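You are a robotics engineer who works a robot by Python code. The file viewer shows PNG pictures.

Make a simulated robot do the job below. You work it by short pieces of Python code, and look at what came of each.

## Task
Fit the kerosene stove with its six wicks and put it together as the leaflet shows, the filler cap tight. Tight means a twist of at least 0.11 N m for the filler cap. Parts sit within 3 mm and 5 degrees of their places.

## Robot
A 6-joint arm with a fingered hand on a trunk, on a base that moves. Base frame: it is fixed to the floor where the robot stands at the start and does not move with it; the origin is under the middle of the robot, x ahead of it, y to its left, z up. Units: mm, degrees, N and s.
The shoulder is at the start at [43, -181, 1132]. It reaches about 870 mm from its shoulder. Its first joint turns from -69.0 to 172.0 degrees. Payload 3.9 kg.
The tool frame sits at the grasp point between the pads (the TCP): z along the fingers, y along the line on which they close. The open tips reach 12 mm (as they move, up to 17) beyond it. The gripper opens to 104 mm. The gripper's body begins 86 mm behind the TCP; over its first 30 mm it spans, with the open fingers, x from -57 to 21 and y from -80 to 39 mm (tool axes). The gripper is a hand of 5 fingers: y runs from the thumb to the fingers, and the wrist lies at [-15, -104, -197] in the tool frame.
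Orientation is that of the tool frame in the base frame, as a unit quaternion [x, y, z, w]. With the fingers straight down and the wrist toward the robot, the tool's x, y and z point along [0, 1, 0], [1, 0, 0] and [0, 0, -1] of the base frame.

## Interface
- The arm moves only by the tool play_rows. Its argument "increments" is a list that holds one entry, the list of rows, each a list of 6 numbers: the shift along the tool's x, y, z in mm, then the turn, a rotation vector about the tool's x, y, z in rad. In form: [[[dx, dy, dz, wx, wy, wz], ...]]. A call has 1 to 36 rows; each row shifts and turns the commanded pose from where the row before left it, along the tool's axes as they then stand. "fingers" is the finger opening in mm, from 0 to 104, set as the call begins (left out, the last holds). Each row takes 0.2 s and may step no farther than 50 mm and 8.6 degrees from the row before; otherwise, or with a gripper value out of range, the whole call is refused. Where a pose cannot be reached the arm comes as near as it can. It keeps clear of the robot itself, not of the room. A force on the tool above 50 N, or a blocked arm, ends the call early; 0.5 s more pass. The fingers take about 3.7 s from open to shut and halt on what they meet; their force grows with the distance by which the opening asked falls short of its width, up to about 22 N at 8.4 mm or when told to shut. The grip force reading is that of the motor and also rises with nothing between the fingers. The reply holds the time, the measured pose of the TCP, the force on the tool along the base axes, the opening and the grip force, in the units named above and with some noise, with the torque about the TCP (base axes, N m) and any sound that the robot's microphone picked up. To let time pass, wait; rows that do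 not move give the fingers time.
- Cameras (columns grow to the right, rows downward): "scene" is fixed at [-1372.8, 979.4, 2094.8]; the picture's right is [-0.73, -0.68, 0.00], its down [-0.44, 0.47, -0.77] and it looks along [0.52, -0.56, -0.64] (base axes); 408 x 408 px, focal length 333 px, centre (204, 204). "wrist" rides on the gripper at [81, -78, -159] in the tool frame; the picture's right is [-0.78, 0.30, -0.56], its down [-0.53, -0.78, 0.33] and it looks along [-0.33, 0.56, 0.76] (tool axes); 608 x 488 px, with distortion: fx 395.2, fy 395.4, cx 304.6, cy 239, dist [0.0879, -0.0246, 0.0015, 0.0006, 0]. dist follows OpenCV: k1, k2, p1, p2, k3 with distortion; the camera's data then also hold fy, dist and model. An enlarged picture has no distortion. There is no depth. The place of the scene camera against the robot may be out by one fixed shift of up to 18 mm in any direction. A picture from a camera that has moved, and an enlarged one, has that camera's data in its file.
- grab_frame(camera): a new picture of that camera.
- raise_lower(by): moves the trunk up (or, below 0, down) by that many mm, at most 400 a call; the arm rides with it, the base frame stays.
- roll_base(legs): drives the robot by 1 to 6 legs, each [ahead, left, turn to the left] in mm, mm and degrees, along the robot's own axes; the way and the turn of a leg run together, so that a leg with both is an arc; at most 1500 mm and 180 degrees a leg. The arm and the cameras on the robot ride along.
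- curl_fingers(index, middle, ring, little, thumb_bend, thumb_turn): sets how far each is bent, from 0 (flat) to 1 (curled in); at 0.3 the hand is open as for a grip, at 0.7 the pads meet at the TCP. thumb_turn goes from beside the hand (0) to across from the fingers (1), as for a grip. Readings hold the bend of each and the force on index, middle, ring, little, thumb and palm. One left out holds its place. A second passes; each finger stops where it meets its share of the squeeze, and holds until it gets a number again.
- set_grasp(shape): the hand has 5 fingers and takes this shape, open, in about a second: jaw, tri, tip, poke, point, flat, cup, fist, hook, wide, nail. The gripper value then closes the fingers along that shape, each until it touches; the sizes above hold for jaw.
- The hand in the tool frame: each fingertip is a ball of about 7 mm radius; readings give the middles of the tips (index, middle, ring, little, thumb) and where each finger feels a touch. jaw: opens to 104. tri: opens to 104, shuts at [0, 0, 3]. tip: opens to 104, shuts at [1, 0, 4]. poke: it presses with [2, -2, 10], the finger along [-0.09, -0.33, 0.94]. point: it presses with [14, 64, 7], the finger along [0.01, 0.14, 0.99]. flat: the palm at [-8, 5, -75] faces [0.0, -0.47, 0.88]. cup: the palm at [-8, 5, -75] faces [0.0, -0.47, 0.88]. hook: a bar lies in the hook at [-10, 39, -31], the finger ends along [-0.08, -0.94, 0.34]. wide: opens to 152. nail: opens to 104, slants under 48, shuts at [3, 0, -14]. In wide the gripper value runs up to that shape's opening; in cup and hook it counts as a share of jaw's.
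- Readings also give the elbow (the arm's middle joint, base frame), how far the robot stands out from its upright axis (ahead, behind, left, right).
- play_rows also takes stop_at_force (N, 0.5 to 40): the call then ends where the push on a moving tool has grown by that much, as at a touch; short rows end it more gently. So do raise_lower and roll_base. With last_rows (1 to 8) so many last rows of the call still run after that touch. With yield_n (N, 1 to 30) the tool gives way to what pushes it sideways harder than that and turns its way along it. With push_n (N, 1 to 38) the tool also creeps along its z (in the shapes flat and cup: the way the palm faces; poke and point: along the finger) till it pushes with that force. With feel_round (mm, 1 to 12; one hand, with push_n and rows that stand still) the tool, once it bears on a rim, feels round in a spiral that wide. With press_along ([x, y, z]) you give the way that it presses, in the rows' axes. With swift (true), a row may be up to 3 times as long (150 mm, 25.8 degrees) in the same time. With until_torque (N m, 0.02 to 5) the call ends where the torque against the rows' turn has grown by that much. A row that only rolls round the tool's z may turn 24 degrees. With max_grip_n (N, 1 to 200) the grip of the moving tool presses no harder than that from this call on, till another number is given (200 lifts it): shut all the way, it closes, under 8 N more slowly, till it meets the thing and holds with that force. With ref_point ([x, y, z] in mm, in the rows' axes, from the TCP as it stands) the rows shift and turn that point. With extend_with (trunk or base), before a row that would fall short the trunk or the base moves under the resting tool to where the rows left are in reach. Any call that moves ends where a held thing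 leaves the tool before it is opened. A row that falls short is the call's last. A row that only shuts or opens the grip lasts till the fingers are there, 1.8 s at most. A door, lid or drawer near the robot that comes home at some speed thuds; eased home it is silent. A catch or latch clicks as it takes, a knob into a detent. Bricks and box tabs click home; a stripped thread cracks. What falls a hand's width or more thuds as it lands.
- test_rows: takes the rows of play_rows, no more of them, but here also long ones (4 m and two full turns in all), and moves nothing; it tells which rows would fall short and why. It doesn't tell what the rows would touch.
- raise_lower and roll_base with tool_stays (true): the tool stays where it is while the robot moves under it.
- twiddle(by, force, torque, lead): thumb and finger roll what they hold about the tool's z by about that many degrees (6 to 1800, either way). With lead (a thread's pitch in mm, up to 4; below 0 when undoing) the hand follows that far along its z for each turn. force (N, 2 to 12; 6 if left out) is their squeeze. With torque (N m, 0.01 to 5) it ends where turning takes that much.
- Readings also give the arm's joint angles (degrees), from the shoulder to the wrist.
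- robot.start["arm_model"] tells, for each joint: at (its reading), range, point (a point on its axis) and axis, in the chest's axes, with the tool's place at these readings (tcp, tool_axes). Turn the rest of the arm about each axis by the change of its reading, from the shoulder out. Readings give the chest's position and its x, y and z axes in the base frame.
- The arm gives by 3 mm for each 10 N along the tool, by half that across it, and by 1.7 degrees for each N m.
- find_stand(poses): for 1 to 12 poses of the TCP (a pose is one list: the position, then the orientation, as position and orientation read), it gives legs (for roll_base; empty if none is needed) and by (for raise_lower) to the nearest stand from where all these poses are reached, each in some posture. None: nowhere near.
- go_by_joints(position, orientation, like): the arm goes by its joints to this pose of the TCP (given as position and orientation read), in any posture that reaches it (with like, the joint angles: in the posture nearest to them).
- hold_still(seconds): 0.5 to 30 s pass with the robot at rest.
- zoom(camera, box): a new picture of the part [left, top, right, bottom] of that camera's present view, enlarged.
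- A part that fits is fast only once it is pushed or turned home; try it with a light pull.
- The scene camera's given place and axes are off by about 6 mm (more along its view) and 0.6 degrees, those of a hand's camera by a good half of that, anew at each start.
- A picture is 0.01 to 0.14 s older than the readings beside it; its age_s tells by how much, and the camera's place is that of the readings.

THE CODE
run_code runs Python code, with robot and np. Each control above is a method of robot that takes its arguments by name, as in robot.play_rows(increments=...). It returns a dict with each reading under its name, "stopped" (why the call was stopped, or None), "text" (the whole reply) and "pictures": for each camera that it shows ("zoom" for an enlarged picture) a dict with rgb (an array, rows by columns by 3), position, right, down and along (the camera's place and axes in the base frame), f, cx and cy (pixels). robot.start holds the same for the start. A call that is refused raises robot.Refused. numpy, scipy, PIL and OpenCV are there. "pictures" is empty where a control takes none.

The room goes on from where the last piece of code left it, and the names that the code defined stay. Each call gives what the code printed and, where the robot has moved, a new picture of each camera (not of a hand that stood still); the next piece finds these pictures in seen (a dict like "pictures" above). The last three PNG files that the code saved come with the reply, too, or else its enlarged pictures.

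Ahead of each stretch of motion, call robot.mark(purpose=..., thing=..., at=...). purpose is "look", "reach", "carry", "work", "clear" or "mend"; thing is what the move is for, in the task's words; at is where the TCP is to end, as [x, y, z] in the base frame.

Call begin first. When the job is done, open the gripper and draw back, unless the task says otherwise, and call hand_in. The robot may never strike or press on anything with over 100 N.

Request:
begin()

```text
The code runs in /workdir/runs/start0.
t: 0.0
position: [465.6, -395.9, 1068.4]
orientation: [0.707, 0.707, 0.001, -0.001]
force: [0.5, -0.2, -0.8]
torque: [0.03, 0.03, -0.02]
finger_gap: 103.6
grasp_force: 0.0
shape: jaw
bend: [0.3, 0.3, 0.3, 0.3, 0.3, 0.97]
finger forces: [0.0, 0.0, 0.0, 0.0, 0.0, 0.1]
fingertips: [[6.1, 58.3, 3.0], [-10.8, 58.6, 3.7], [-28.5, 59.1, -0.4], [-43.0, 57.3, -19.4], [-0.4, -59.0, 1.6]]
joint angles: [15.7, 111.3, 0.0, 123.3, 90.2, -55.1, 38.7]
elbow: [54.9, -490.0, 1254.5]
trunk travel left (down, up): [-241.0, 216.0]
robot x, y, heading: [2.9, 2.0, 0.2]
stands out: [541.0, 284.0, 284.0, 572.0]
chest position: [3.3, -5.5, 1135.7]
chest axes: [[0.9923, 0.0005, -0.1241], [0.0, 1.0, 0.0038], [0.1241, -0.0037, 0.9923]]
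at 0 s; pictures: scene, wrist
```

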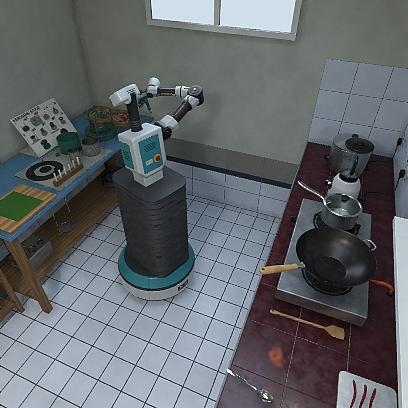

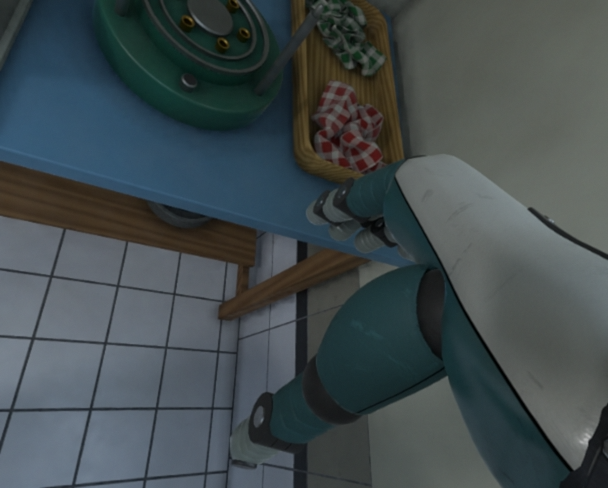

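```python
print(robot.start.keys())
print(robot.start['arm_model'])
for k,v in robot.start['pictures'].items():
    print(k,{a:b for a,b in v.items() if a!='rgb'})
from PIL import Image
import cv2
z1=robot.zoom(camera='scene',box=[0,85,140,225])
z2=robot.zoom(camera='scene',box=[8,92,80,164])
z3=robot.zoom(camera='scene',box=[70,95,138,163])
print(z1['text'])
print(z1['pictures']['zoom']['rgb'].shape)
```

```text
dict_keys(['stopped', 'text', 't', 'position', 'orientation', 'force', 'torque', 'finger_gap', 'grasp_force', 'shape', 'bend', 'finger forces', 'fingertips', 'joint angles', 'elbow', 'trunk travel left (down, up)', 'robot x, y, heading', 'stands out', 'chest position', 'chest axes', 'pictures', 'arm_model'])
{'at': [15.72, 111.32, 0.0, 123.32, 90.23, -55.1, 38.65], 'range': [[-66.0, 170.0], [-23.0, 147.0], [0.0, 0.0], [2.0, 144.0], [-164.0, 164.0], [-115.0, 115.0], [-172.0, 172.0]], 'point': [[38.8, -107.3, 1.4], [38.7, -177.0, 1.6], [28.9, -269.4, 36.7], [34.6, -484.8, 126.7], [131.2, -458.4, 143.2], [335.7, -401.1, 177.2], [374.1, -401.4, 137.8]], 'axis': [[-0.0005, -1.0, 0.0037], [-0.9623, -0.0006, -0.2719], [0.0, 0.0, 0.0], [-0.2531, 0.3671, 0.8951], [0.8587, 0.5115, 0.033], [0.4467, -0.7784, 0.441], [0.6973, -0.0059, -0.7167]], 'slides': [False, False, False, False, False, False, False], 'tcp': [464.1, -387.5, -5.4], 'tool_axes': [[0.0012, 1.0, -0.007], [0.9921, -0.0003, 0.1256], [0.1256, -0.0071, -0.9921]]}
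scene {'position': array([-1372.8,   979.4,  2094.8]), 'right': array([-0.734 , -0.6792,  0.    ]), 'down': array([-0.4351,  0.4702, -0.7679]), 'along': array([ 0.5215, -0.5636, -0.6406]), 'f': 333.3, 'cx': 204.0, 'cy': 204.0, 'age_s': 0.107}
wrist {'position': array([ 387. , -314.5, 1225.3]), 'right': array([ 0.296 , -0.777 ,  0.5555]), 'down': array([-0.7758, -0.5348, -0.3347]), 'along': array([ 0.5572, -0.3319, -0.7611]), 'f': 395.2, 'cx': 304.6, 'cy': 239.0, 'fy': 395.4, 'dist': array([ 0.0879, -0.0246,  0.0015,  0.0006,  0.    ]), 'model': 'radial', 'age_s': 0.016}
2.91 times; it has an f, cx and cy of its own
(408, 408, 3)
at 0 s; pictures: 002_zoom.png, 003_zoom.png, 004_zoom.png
```

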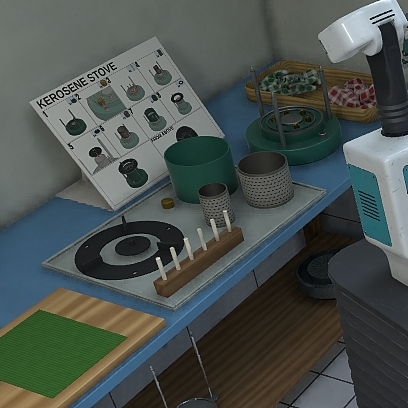

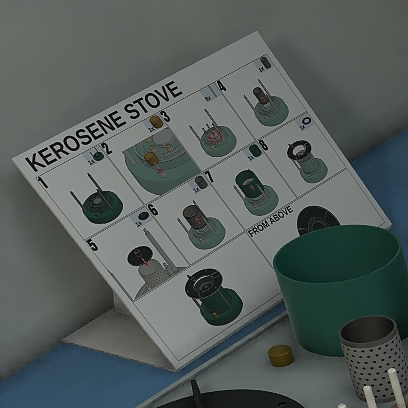

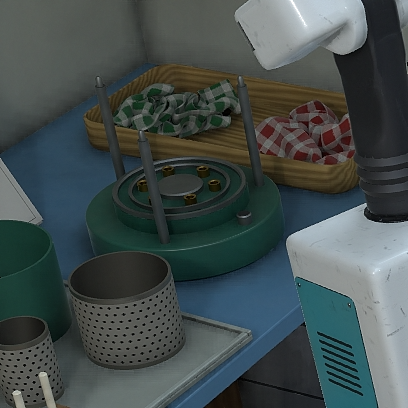

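```python
def zs(box,cam='scene',name=None,scale=2):
    z=robot.zoom(camera=cam,box=box)['pictures']['zoom']
    if name:
        im=Image.fromarray(z['rgb']); im=im.resize((int(im.width*scale),int(im.height*scale)),Image.LANCZOS); im.save(name)
    return z
a=zs([12,105,52,145],name='a.png',scale=2.4)
b=zs([35,95,75,135],name='b.png',scale=2.4)
c=zs([30,120,80,170],name='c.png',scale=2.4)
```

```text
at 0 s; pictures: a.png, b.png, c.png
```

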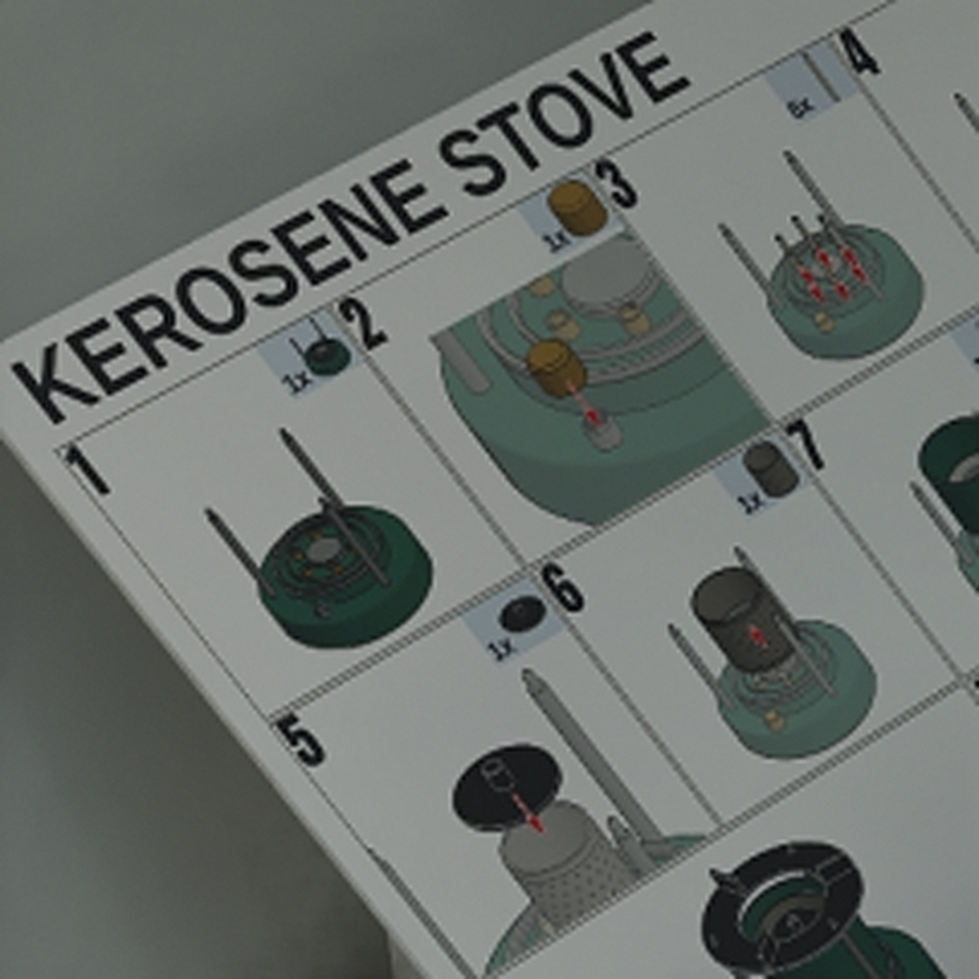

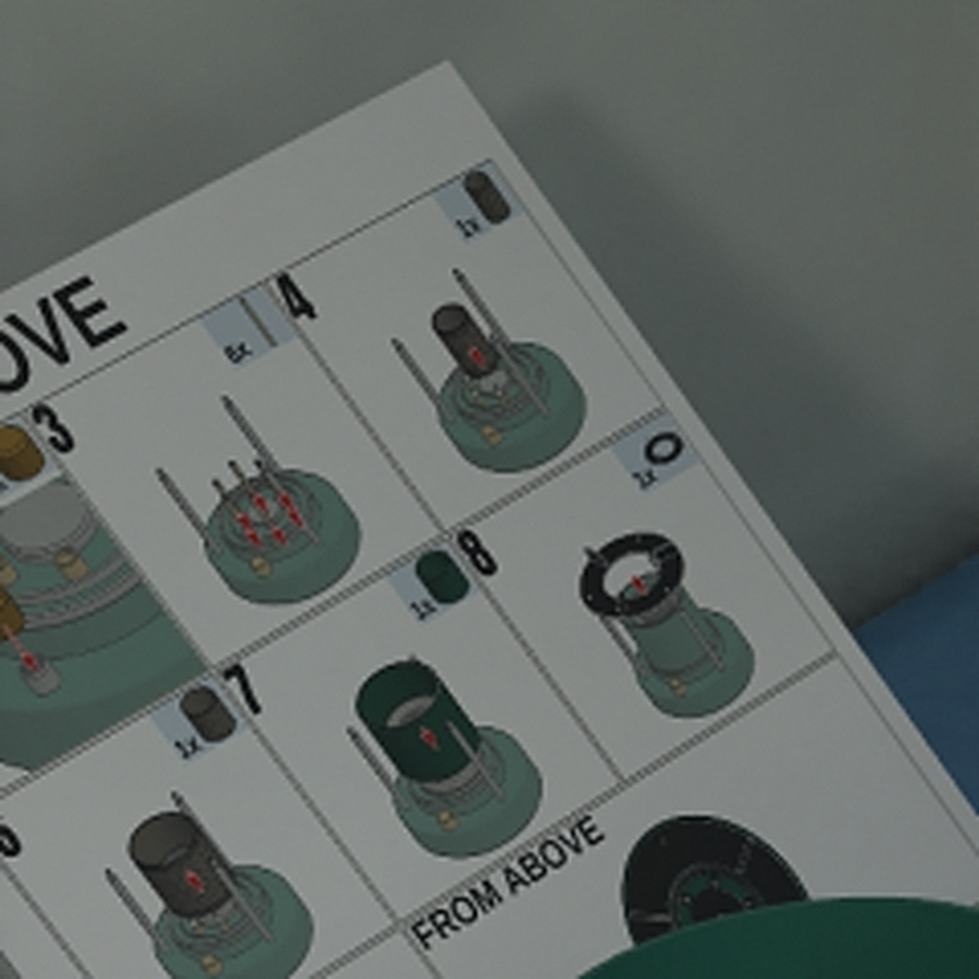

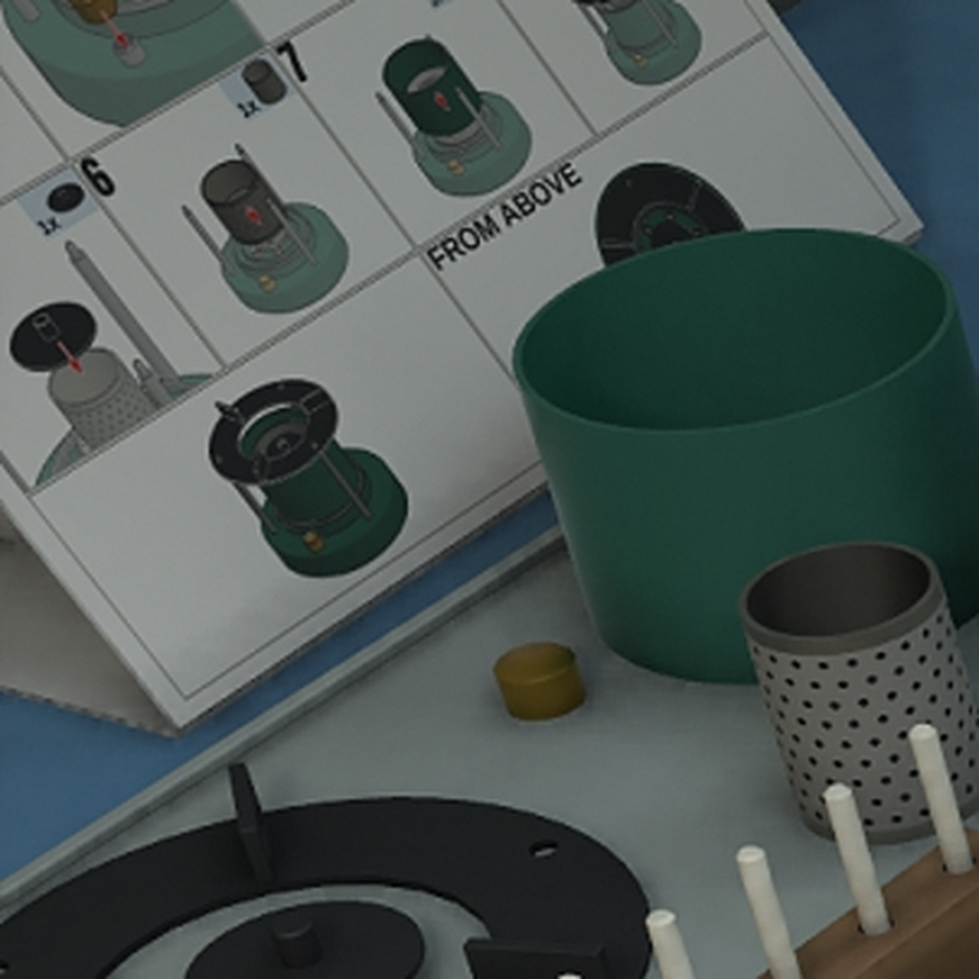

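```python
a=zs([18,145,78,205],name='a.png',scale=2.4)
b=zs([48,125,108,185],name='b.png',scale=2.4)
c=zs([80,0,330,150],cam='wrist',name='c.png',scale=2)
print(c['rgb'].shape,{k:v for k,v in c.items() if k!='rgb'})
```

```text
(486, 608, 3) {'position': array([ 387. , -314.5, 1225.3]), 'right': array([ 0.296 , -0.777 ,  0.5555]), 'down': array([-0.7758, -0.5348, -0.3347]), 'along': array([ 0.5572, -0.3319, -0.7611]), 'f': 984.1, 'cx': 544.9, 'cy': 606.5, 'age_s': 0.016}
at 0 s; pictures: a.png, b.png, c.png
```

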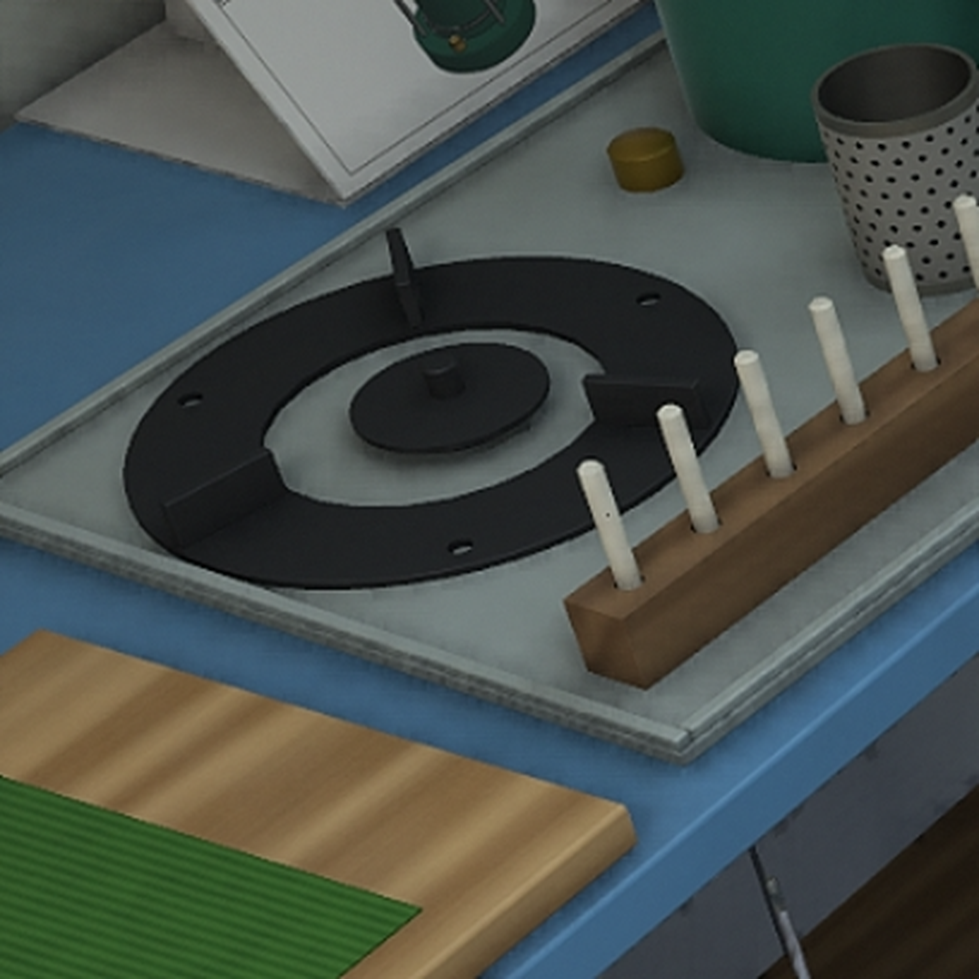

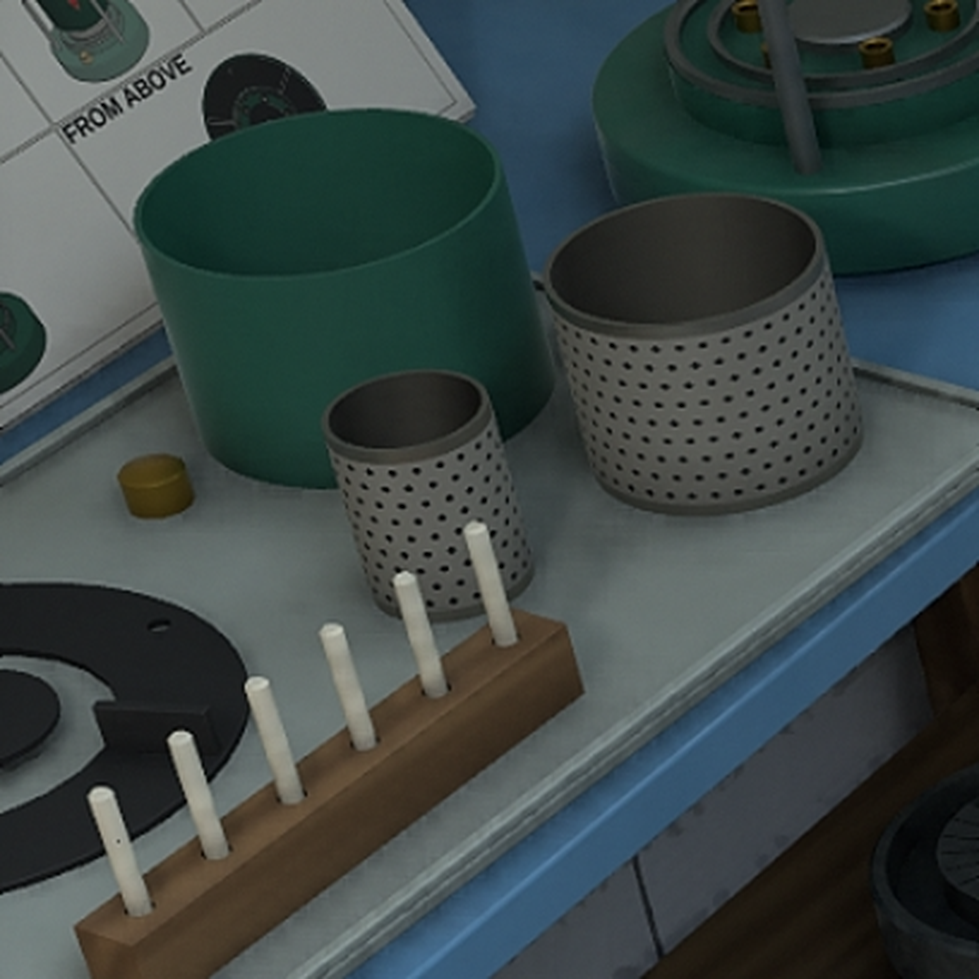

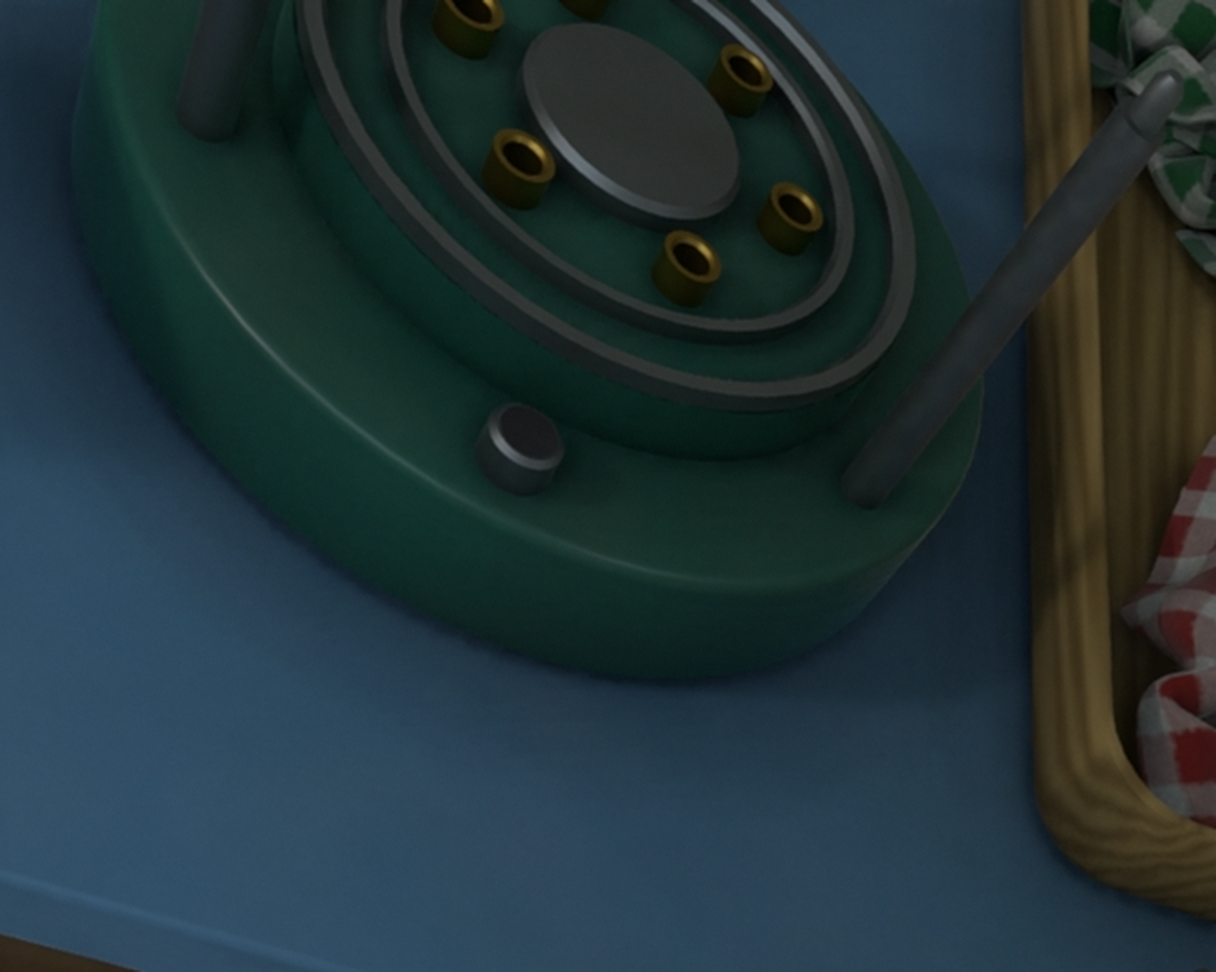

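```python
from scipy.spatial.transform import Rotation as Rot
from scipy.optimize import least_squares
from PIL import ImageDraw
import pickle, time
np.set_printoptions(precision=2,suppress=True,linewidth=160)
def ray(p,u,v):
    if p.get('dist') is not None and 'dist' in p:
        K=np.array([[p['f'],0,p['cx']],[0,p.get('fy',p['f']),p['cy']],[0,0,1]])
        xy=cv2.undistortPoints(np.array([[[u,v]]],float),K,np.array(p['dist'],float))[0,0]
    else: xy=((u-p['cx'])/p['f'],(v-p['cy'])/p['f'])
    d=p['right']*xy[0]+p['down']*xy[1]+p['along']
    return np.array(p['position'],float),d/np.linalg.norm(d)
def proj(p,X):
    X=np.atleast_2d(np.array(X,float))-p['position']
    c=np.stack([X@p['right'],X@p['down'],X@p['along']],1)
    x=c[:,0]/c[:,2];y=c[:,1]/c[:,2]
    if p.get('dist') is not None:
        k1,k2,p1,p2,k3=p['dist'];r2=x*x+y*y;s=1+k1*r2+k2*r2*r2+k3*r2**3
        x,y=x*s+2*p1*x*y+p2*(r2+2*x*x),y*s+p1*(r2+2*y*y)+2*p2*x*y
    return np.stack([x*p['f']+p['cx'],y*p.get('fy',p['f'])+p['cy']],1)
def onz(p,u,v,z):
    o,d=ray(p,u,v); return o+d*(z-o[2])/d[2]
def tri(rays):
    A=np.zeros((3,3));b=np.zeros(3)
    for o,d in rays:
        M=np.eye(3)-np.outer(d,d);A+=M;b+=M@o
    X=np.linalg.solve(A,b)
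    return X,[float(np.linalg.norm(np.cross(X-o,d))) for o,d in rays]
def up(p,s=2,gain=1.0):
    q=dict(p); im=cv2.resize(p['rgb'],None,fx=s,fy=s,interpolation=cv2.INTER_CUBIC)
    q['rgb']=np.clip(im.astype(float)*gain,0,255).astype(np.uint8)
    q['f']=p['f']*s; q['cx']=p['cx']*s; q['cy']=p['cy']*s
    if 'fy' in p: q['fy']=p['fy']*s
    return q
def Z(cam,box,name=None,s=2,gain=1.5):
    z=robot.zoom(camera=cam,box=[float(b) for b in box])['pictures']['zoom']
    q=up(z,s,gain)
    if name: Image.fromarray(q['rgb']).save(name)
    return q
S1=Z('scene',[76,100,124,148],'a.png',s=2.5)
W1=Z('wrist',[150,0,290,112],'b.png')
W2=Z('wrist',[80,0,330,200],'c.png')
for q in (S1,W1,W2): print(q['rgb'].shape,q['f'],q['cx'],q['cy'])
```

```text
(1020, 1020, 3) 7081.75 2720.0 2210.0
(972, 1216, 3) 3497.0 1342.6 2069.0
(972, 1216, 3) 1963.6 1089.6 1160.2
at 0 s; pictures: a.png, b.png, c.png
```

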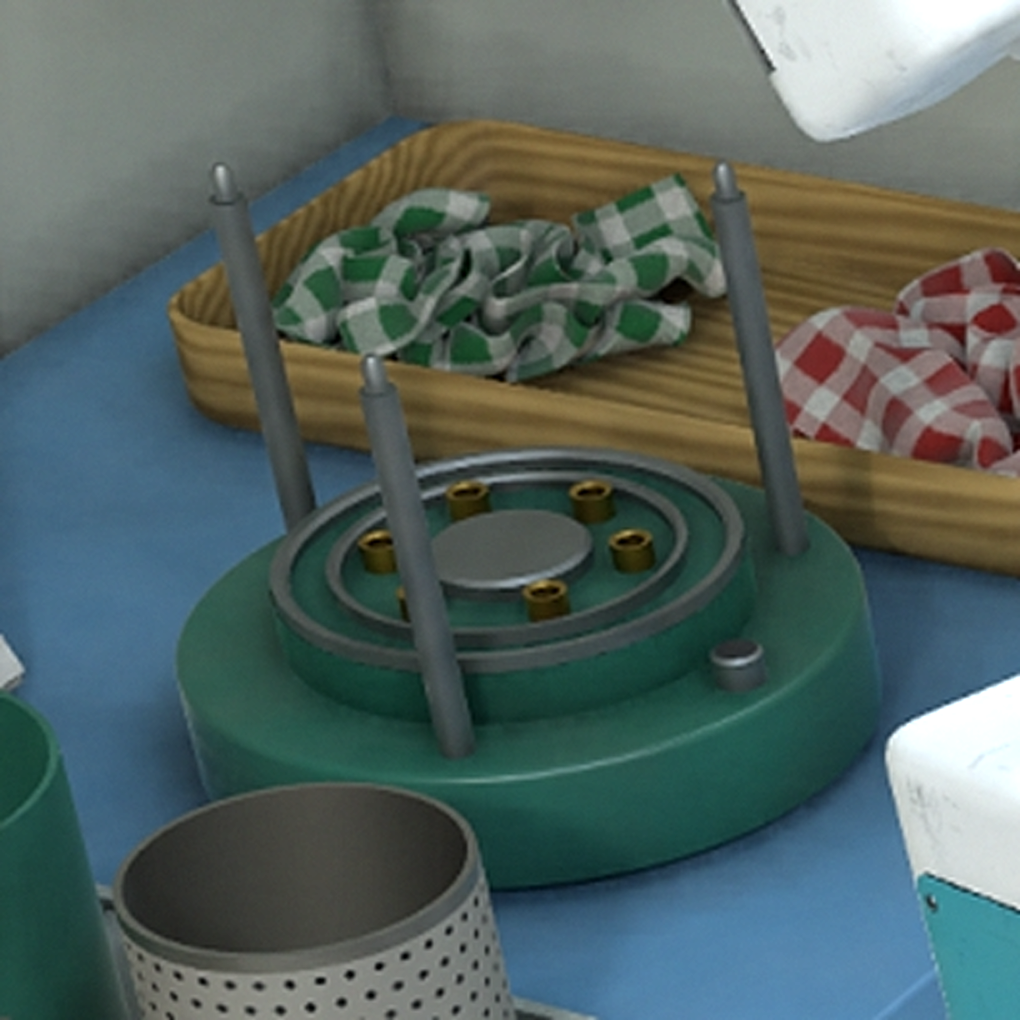

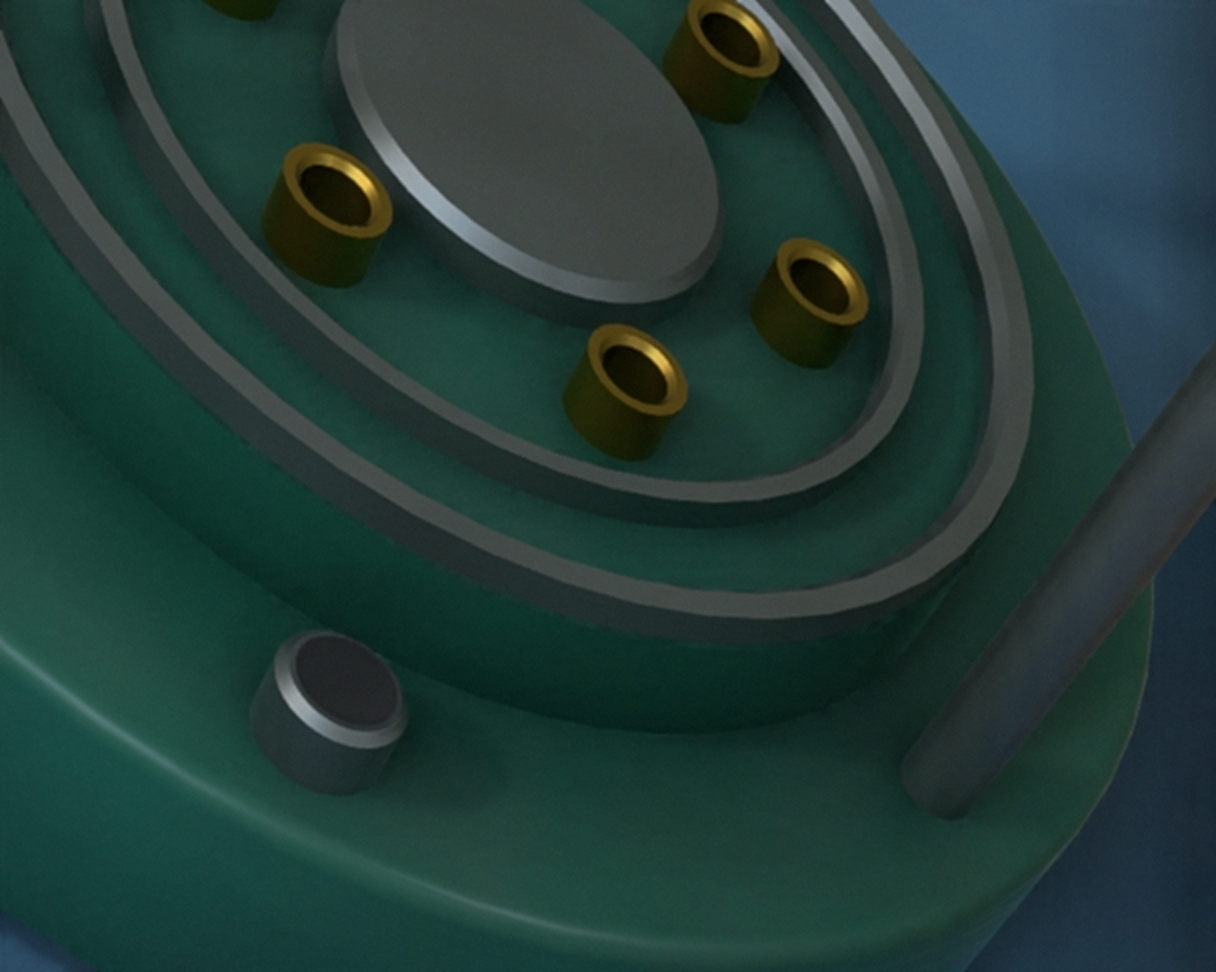

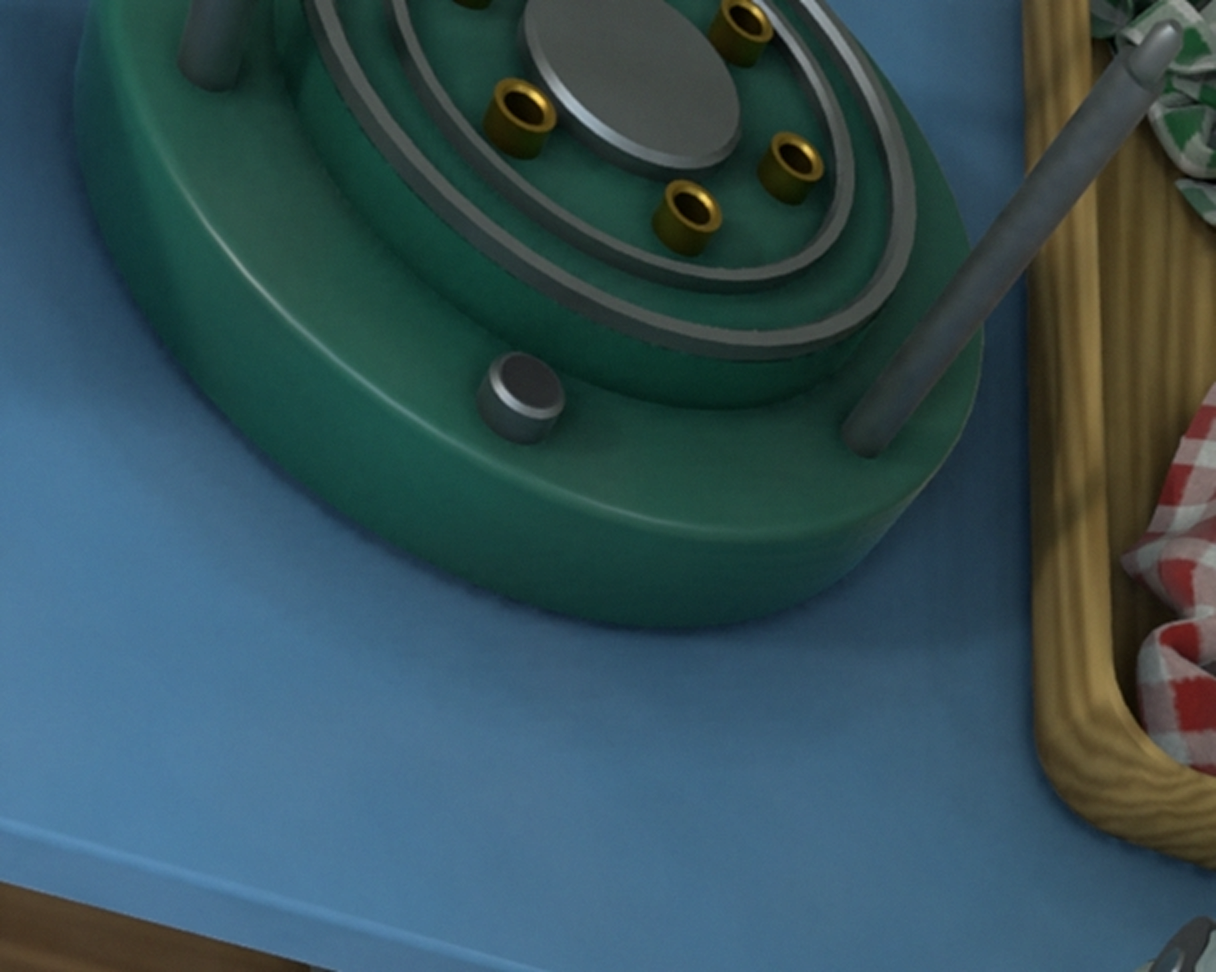

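```python
print('neck',tri([ray(S1,737,650),ray(W1,343,685)]))
print('post',tri([ray(S1,723,165),ray(W2,1172,24)]))
print('postfoot',tri([ray(S1,792,548),ray(W2,868,435)]))
print('t',tri([ray(S1,545,590),ray(W1,337,190)]))
print('t',tri([ray(S1,631,540),ray(W1,637,368)]))
print('t',tri([ray(S1,590,489),ray(W1,821,280)]))
print('t',tri([ray(S1,467,490),ray(W1,731,38)]))
S2=Z('scene',[18,145,78,205],'a.png',s=2.5)
S3=Z('scene',[48,125,108,185],'b.png',s=2.5)
S4=Z('scene',[0,60,220,280],'c.png',s=2.5,gain=1.2)
```

```text
neck (array([ 757.08, -262.87,  864.38]), [9.935347723370167, 9.935347723370091])
post (array([ 835.27, -337.6 ,  999.03]), [11.67638956904531, 11.676389569045432])
postfoot (array([ 830.45, -336.11,  853.42]), [9.283229012118746, 9.283229012118545])
t (array([ 819.71, -225.48,  878.47]), [11.149464349601832, 11.149464349601397])
t (array([ 828.5 , -268.96,  879.97]), [10.734420150010841, 10.734420150011239])
t (array([ 872.63, -281.2 ,  880.15]), [11.548989454329227, 11.54898945432921])
t (array([ 908.15, -250.29,  877.95]), [12.213245685208236, 12.213245685208017])
at 0 s; pictures: a.png, b.png, c.png
```

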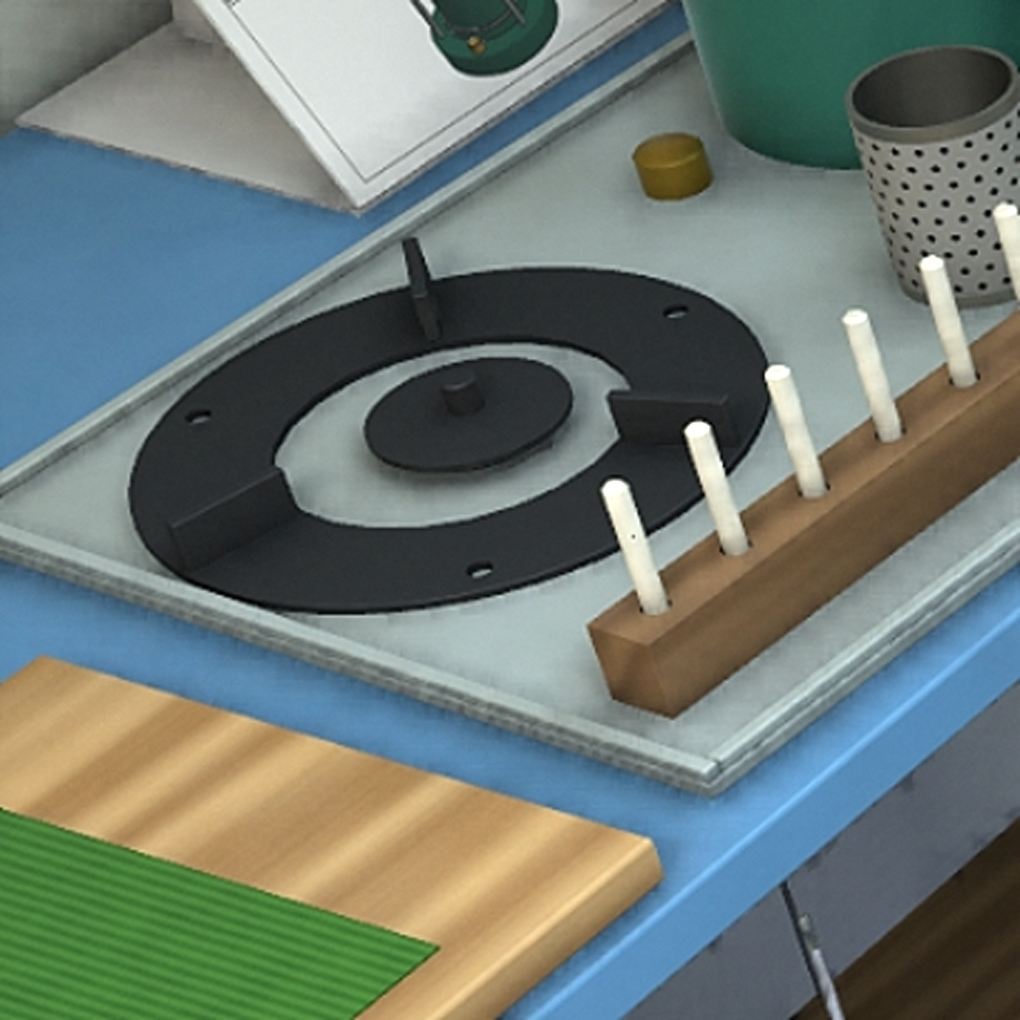

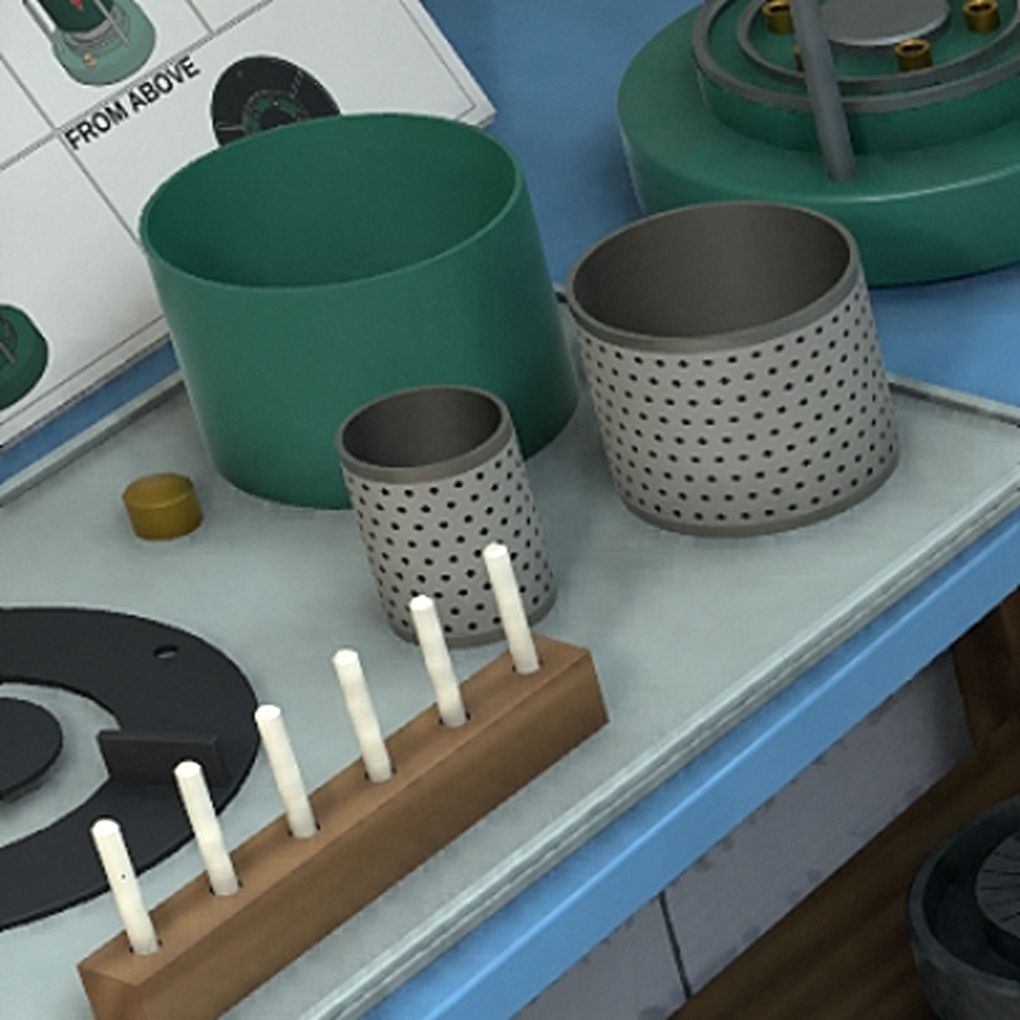

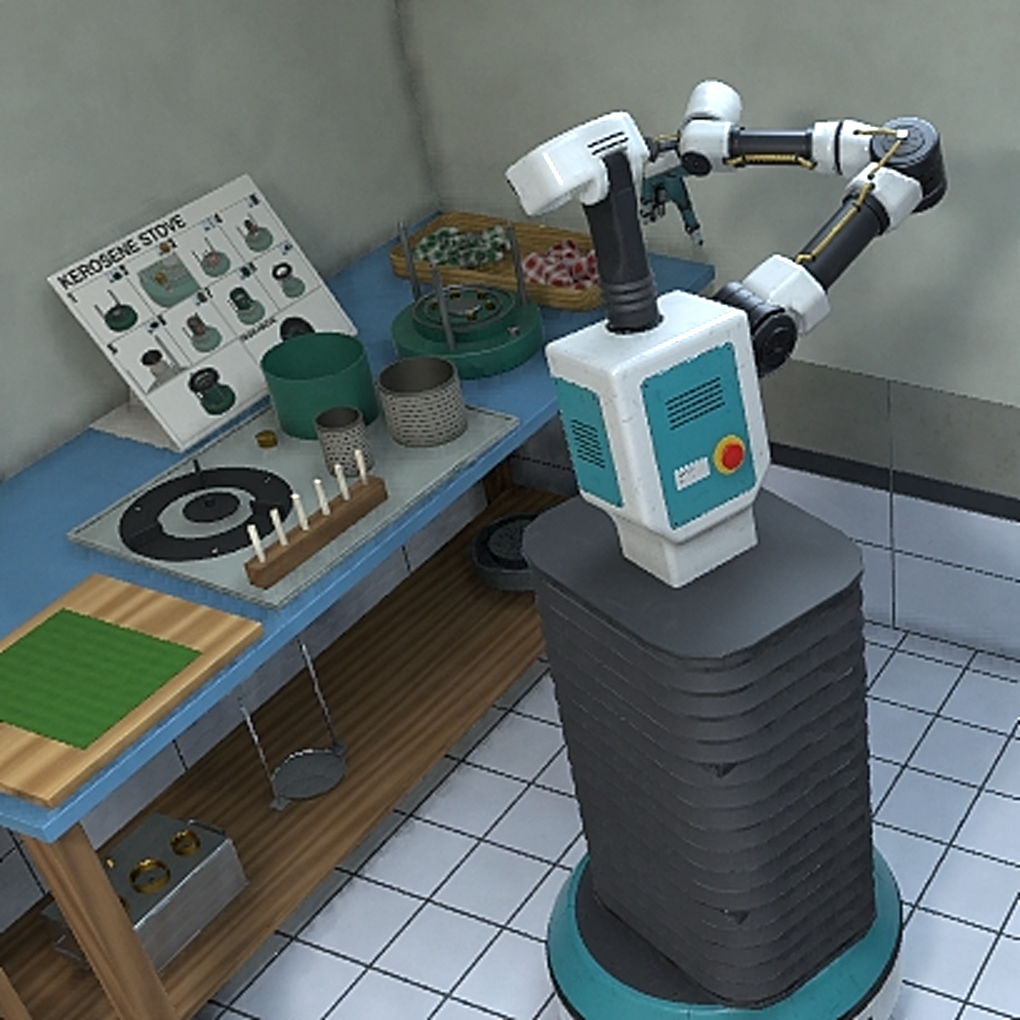

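```python
S5=Z('scene',[0,220,100,320],'a.png',s=2.5,gain=1.3)
S6=Z('scene',[128,76,178,126],'b.png',s=2.5,gain=1.3)
st=robot.start
def pose(r): return np.array(r['position'],float),Rot.from_quat(r['orientation']).as_matrix()
P,R=pose(st)
tips=np.array(st['fingertips'])@R.T+P
print(proj(S6,tips))
W0=up(robot.grab_frame(camera='wrist')['pictures']['wrist'],2,1.5); Image.fromarray(W0['rgb']).save('c.png')
```

```text
[[252.1  705.08]
 [289.02 692.07]
 [325.5  665.59]
 [354.35 604.07]
 [480.55 793.01]]
at 0 s; pictures: a.png, b.png, c.png
```

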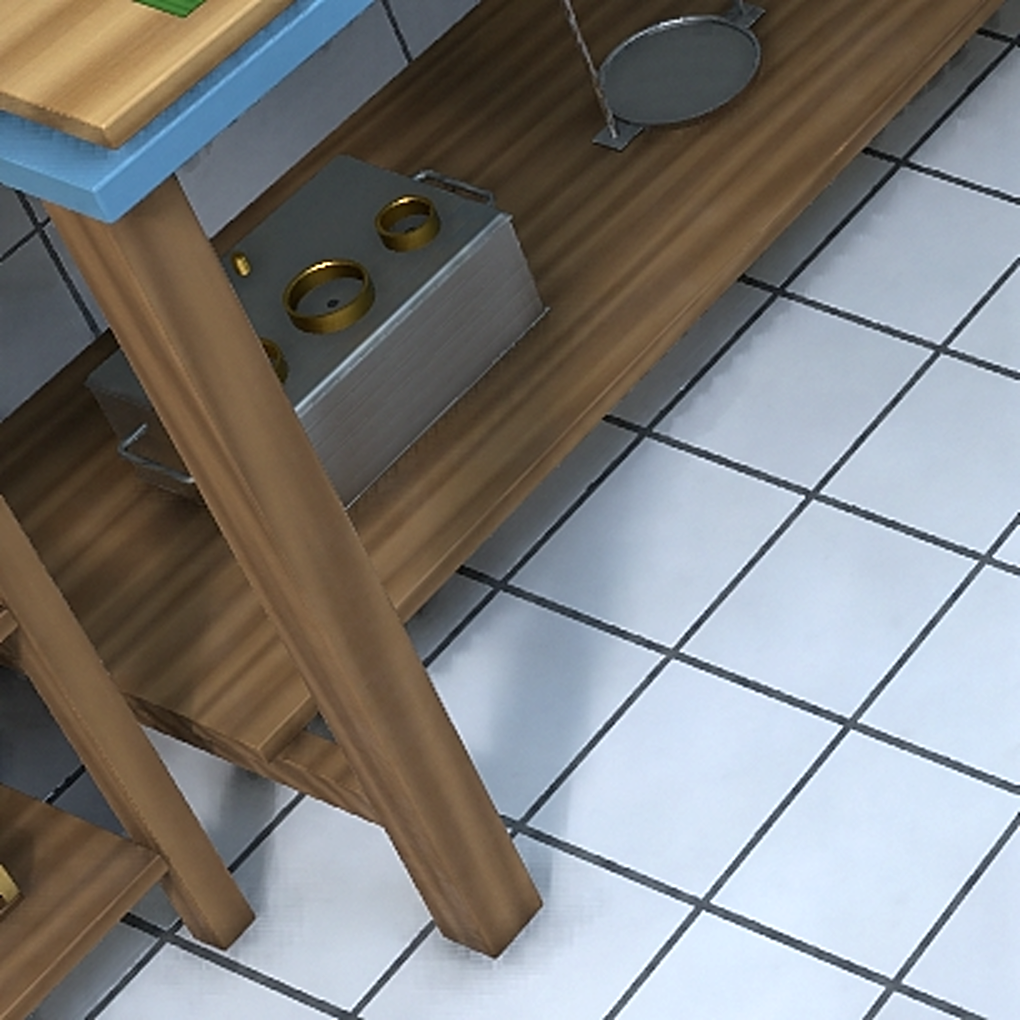

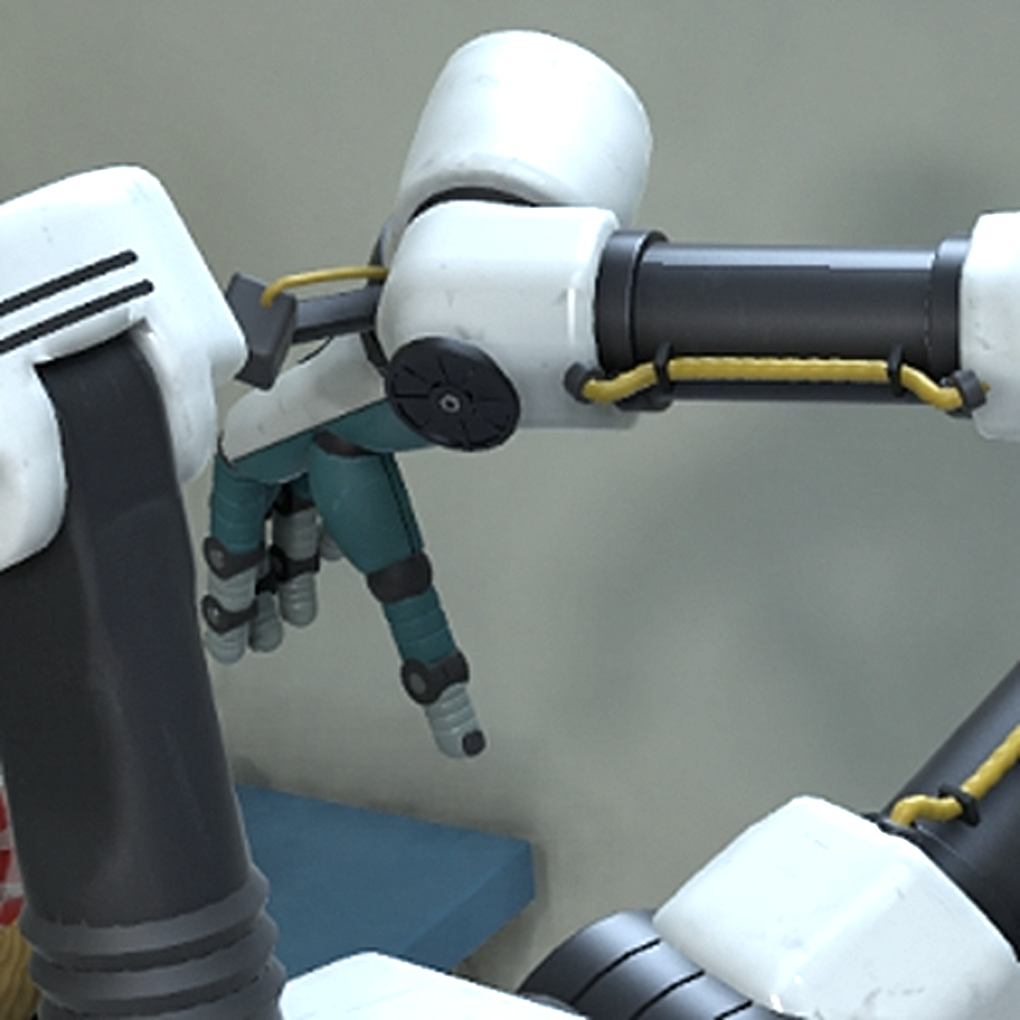

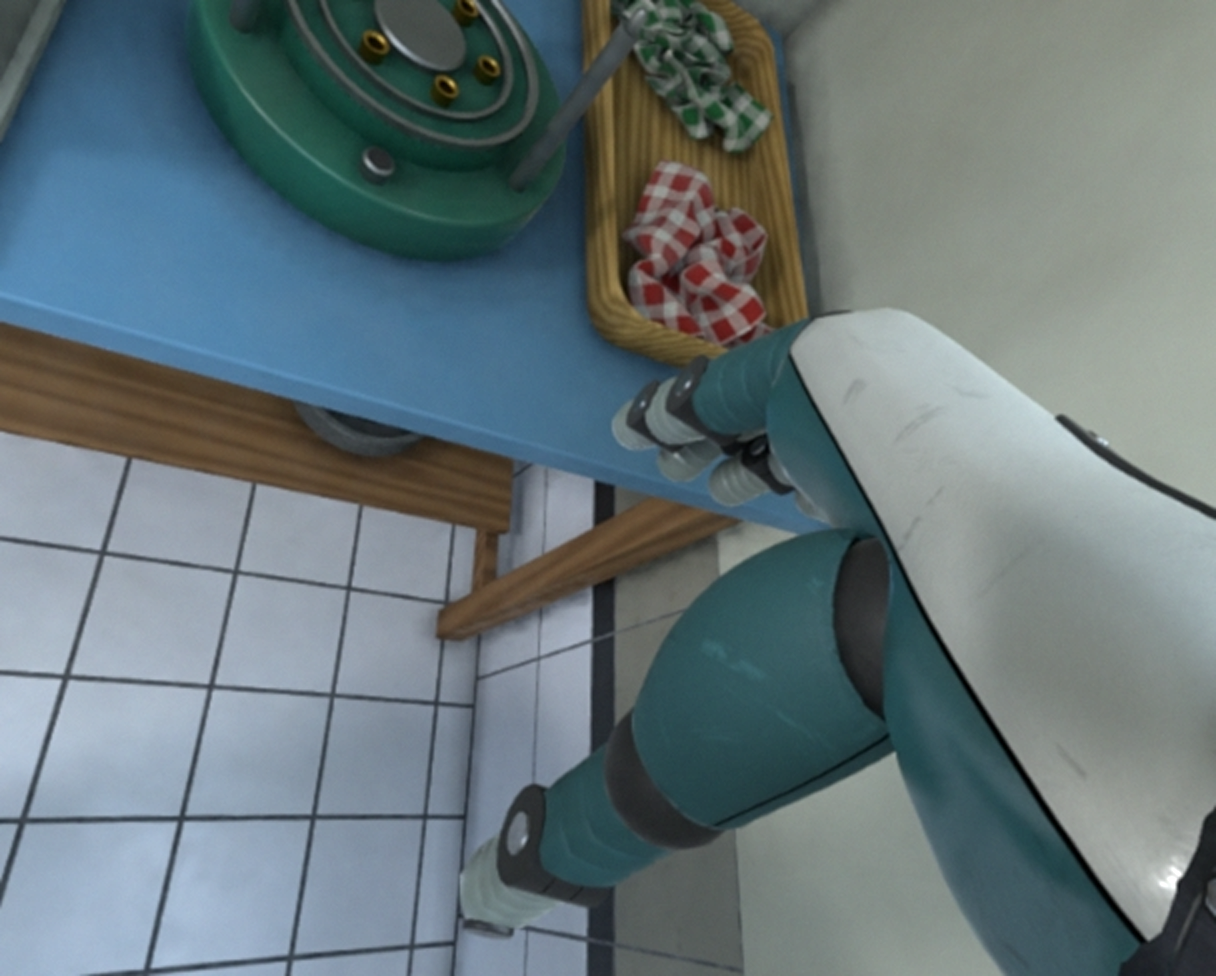

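```python
def sc(p):
    q=dict(p); q['cx']=p['cx']-22.5*p['f']/S6['f']; q['cy']=p['cy']-58.5*p['f']/S6['f']; return q
s1,s2,s3,s4,s5,s6=[sc(p) for p in (S1,S2,S3,S4,S5,S6)]
print('neck',tri([ray(s1,737,650),ray(W1,343,685)]))
print('post',tri([ray(s1,723,165),ray(W2,1172,24)]))
print('postfoot',tri([ray(s1,792,548),ray(W2,868,435)]))
for a,b in [((545,590),(337,190)),((631,540),(637,368)),((590,489),(821,280)),((467,490),(731,38))]:
    print('t',tri([ray(s1,*a),ray(W1,*b)]))
foot=onz(s5,495,958,0);print('foot',foot,onz(s5,543,905,0),onz(s5,443,935,0))
print('wrist foot',onz(W0,440,635,0),onz(W0,441,608,0),onz(W0,462,641,0))
for z in (760,780,800,820):
    print(z,onz(s5,92,193,z),onz(s6,528,843,z),onz(W0,0,295,z),onz(W0,600,447,z))
print(tri([(foot,np.array([0,0,1.])),ray(s5,122,230)]))
print('wall',onz(W0,478,640,0),onz(W0,455,950,0))
```

```text
neck (array([ 765.75, -264.98,  842.9 ]), [0.10878354960741066, 0.10878354960745339])
post (array([ 835.58, -338.71,  986.2 ]), [0.48363410134970275, 0.4836341013497903])
postfoot (array([ 843.7 , -341.25,  829.38]), [1.0526457217400724, 1.0526457217402279])
t (array([ 825.25, -226.21,  860.7 ]), [0.5724480541421666, 0.5724480541421311])
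t (array([ 835.88, -270.86,  860.93]), [0.09797025106198332, 0.09797025106217677])
t (array([ 879.57, -283.21,  861.83]), [0.5734728137852347, 0.5734728137855377])
t (array([ 912.91, -251.33,  861.34]), [1.0385665534996946, 1.0385665534996003])
foot [288.66 770.37   0.  ] [302.61 727.65   0.  ] [331.46 786.02   0.  ]
wrist foot [ 829.79 -667.27    0.  ] [ 870.12 -649.14    0.  ] [ 838.73 -705.57    0.  ]
760 [276.53 768.17 760.  ] [ 831.24 -756.5   760.  ] [ 603.69 -160.93  760.  ] [ 747.28 -500.69  760.  ]
780 [251.82 771.34 780.  ] [ 798.22 -730.49  780.  ] [ 594.38 -167.53  780.  ] [ 731.8  -492.69  780.  ]
800 [227.11 774.5  800.  ] [ 765.19 -704.48  800.  ] [ 585.06 -174.13  800.  ] [ 716.31 -484.68  800.  ]
820 [202.4  777.67 820.  ] [ 732.17 -678.47  820.  ] [ 575.75 -180.73  820.  ] [ 700.82 -476.68  820.  ]
(array([288.14, 766.4 , 718.43]), [4.002615983653161, 4.002615983653147])
wall [ 853.4  -730.34    0.  ] [ 447.43 -885.61    0.  ]
at 0 s; pictures: none, as the robot has not moved
```

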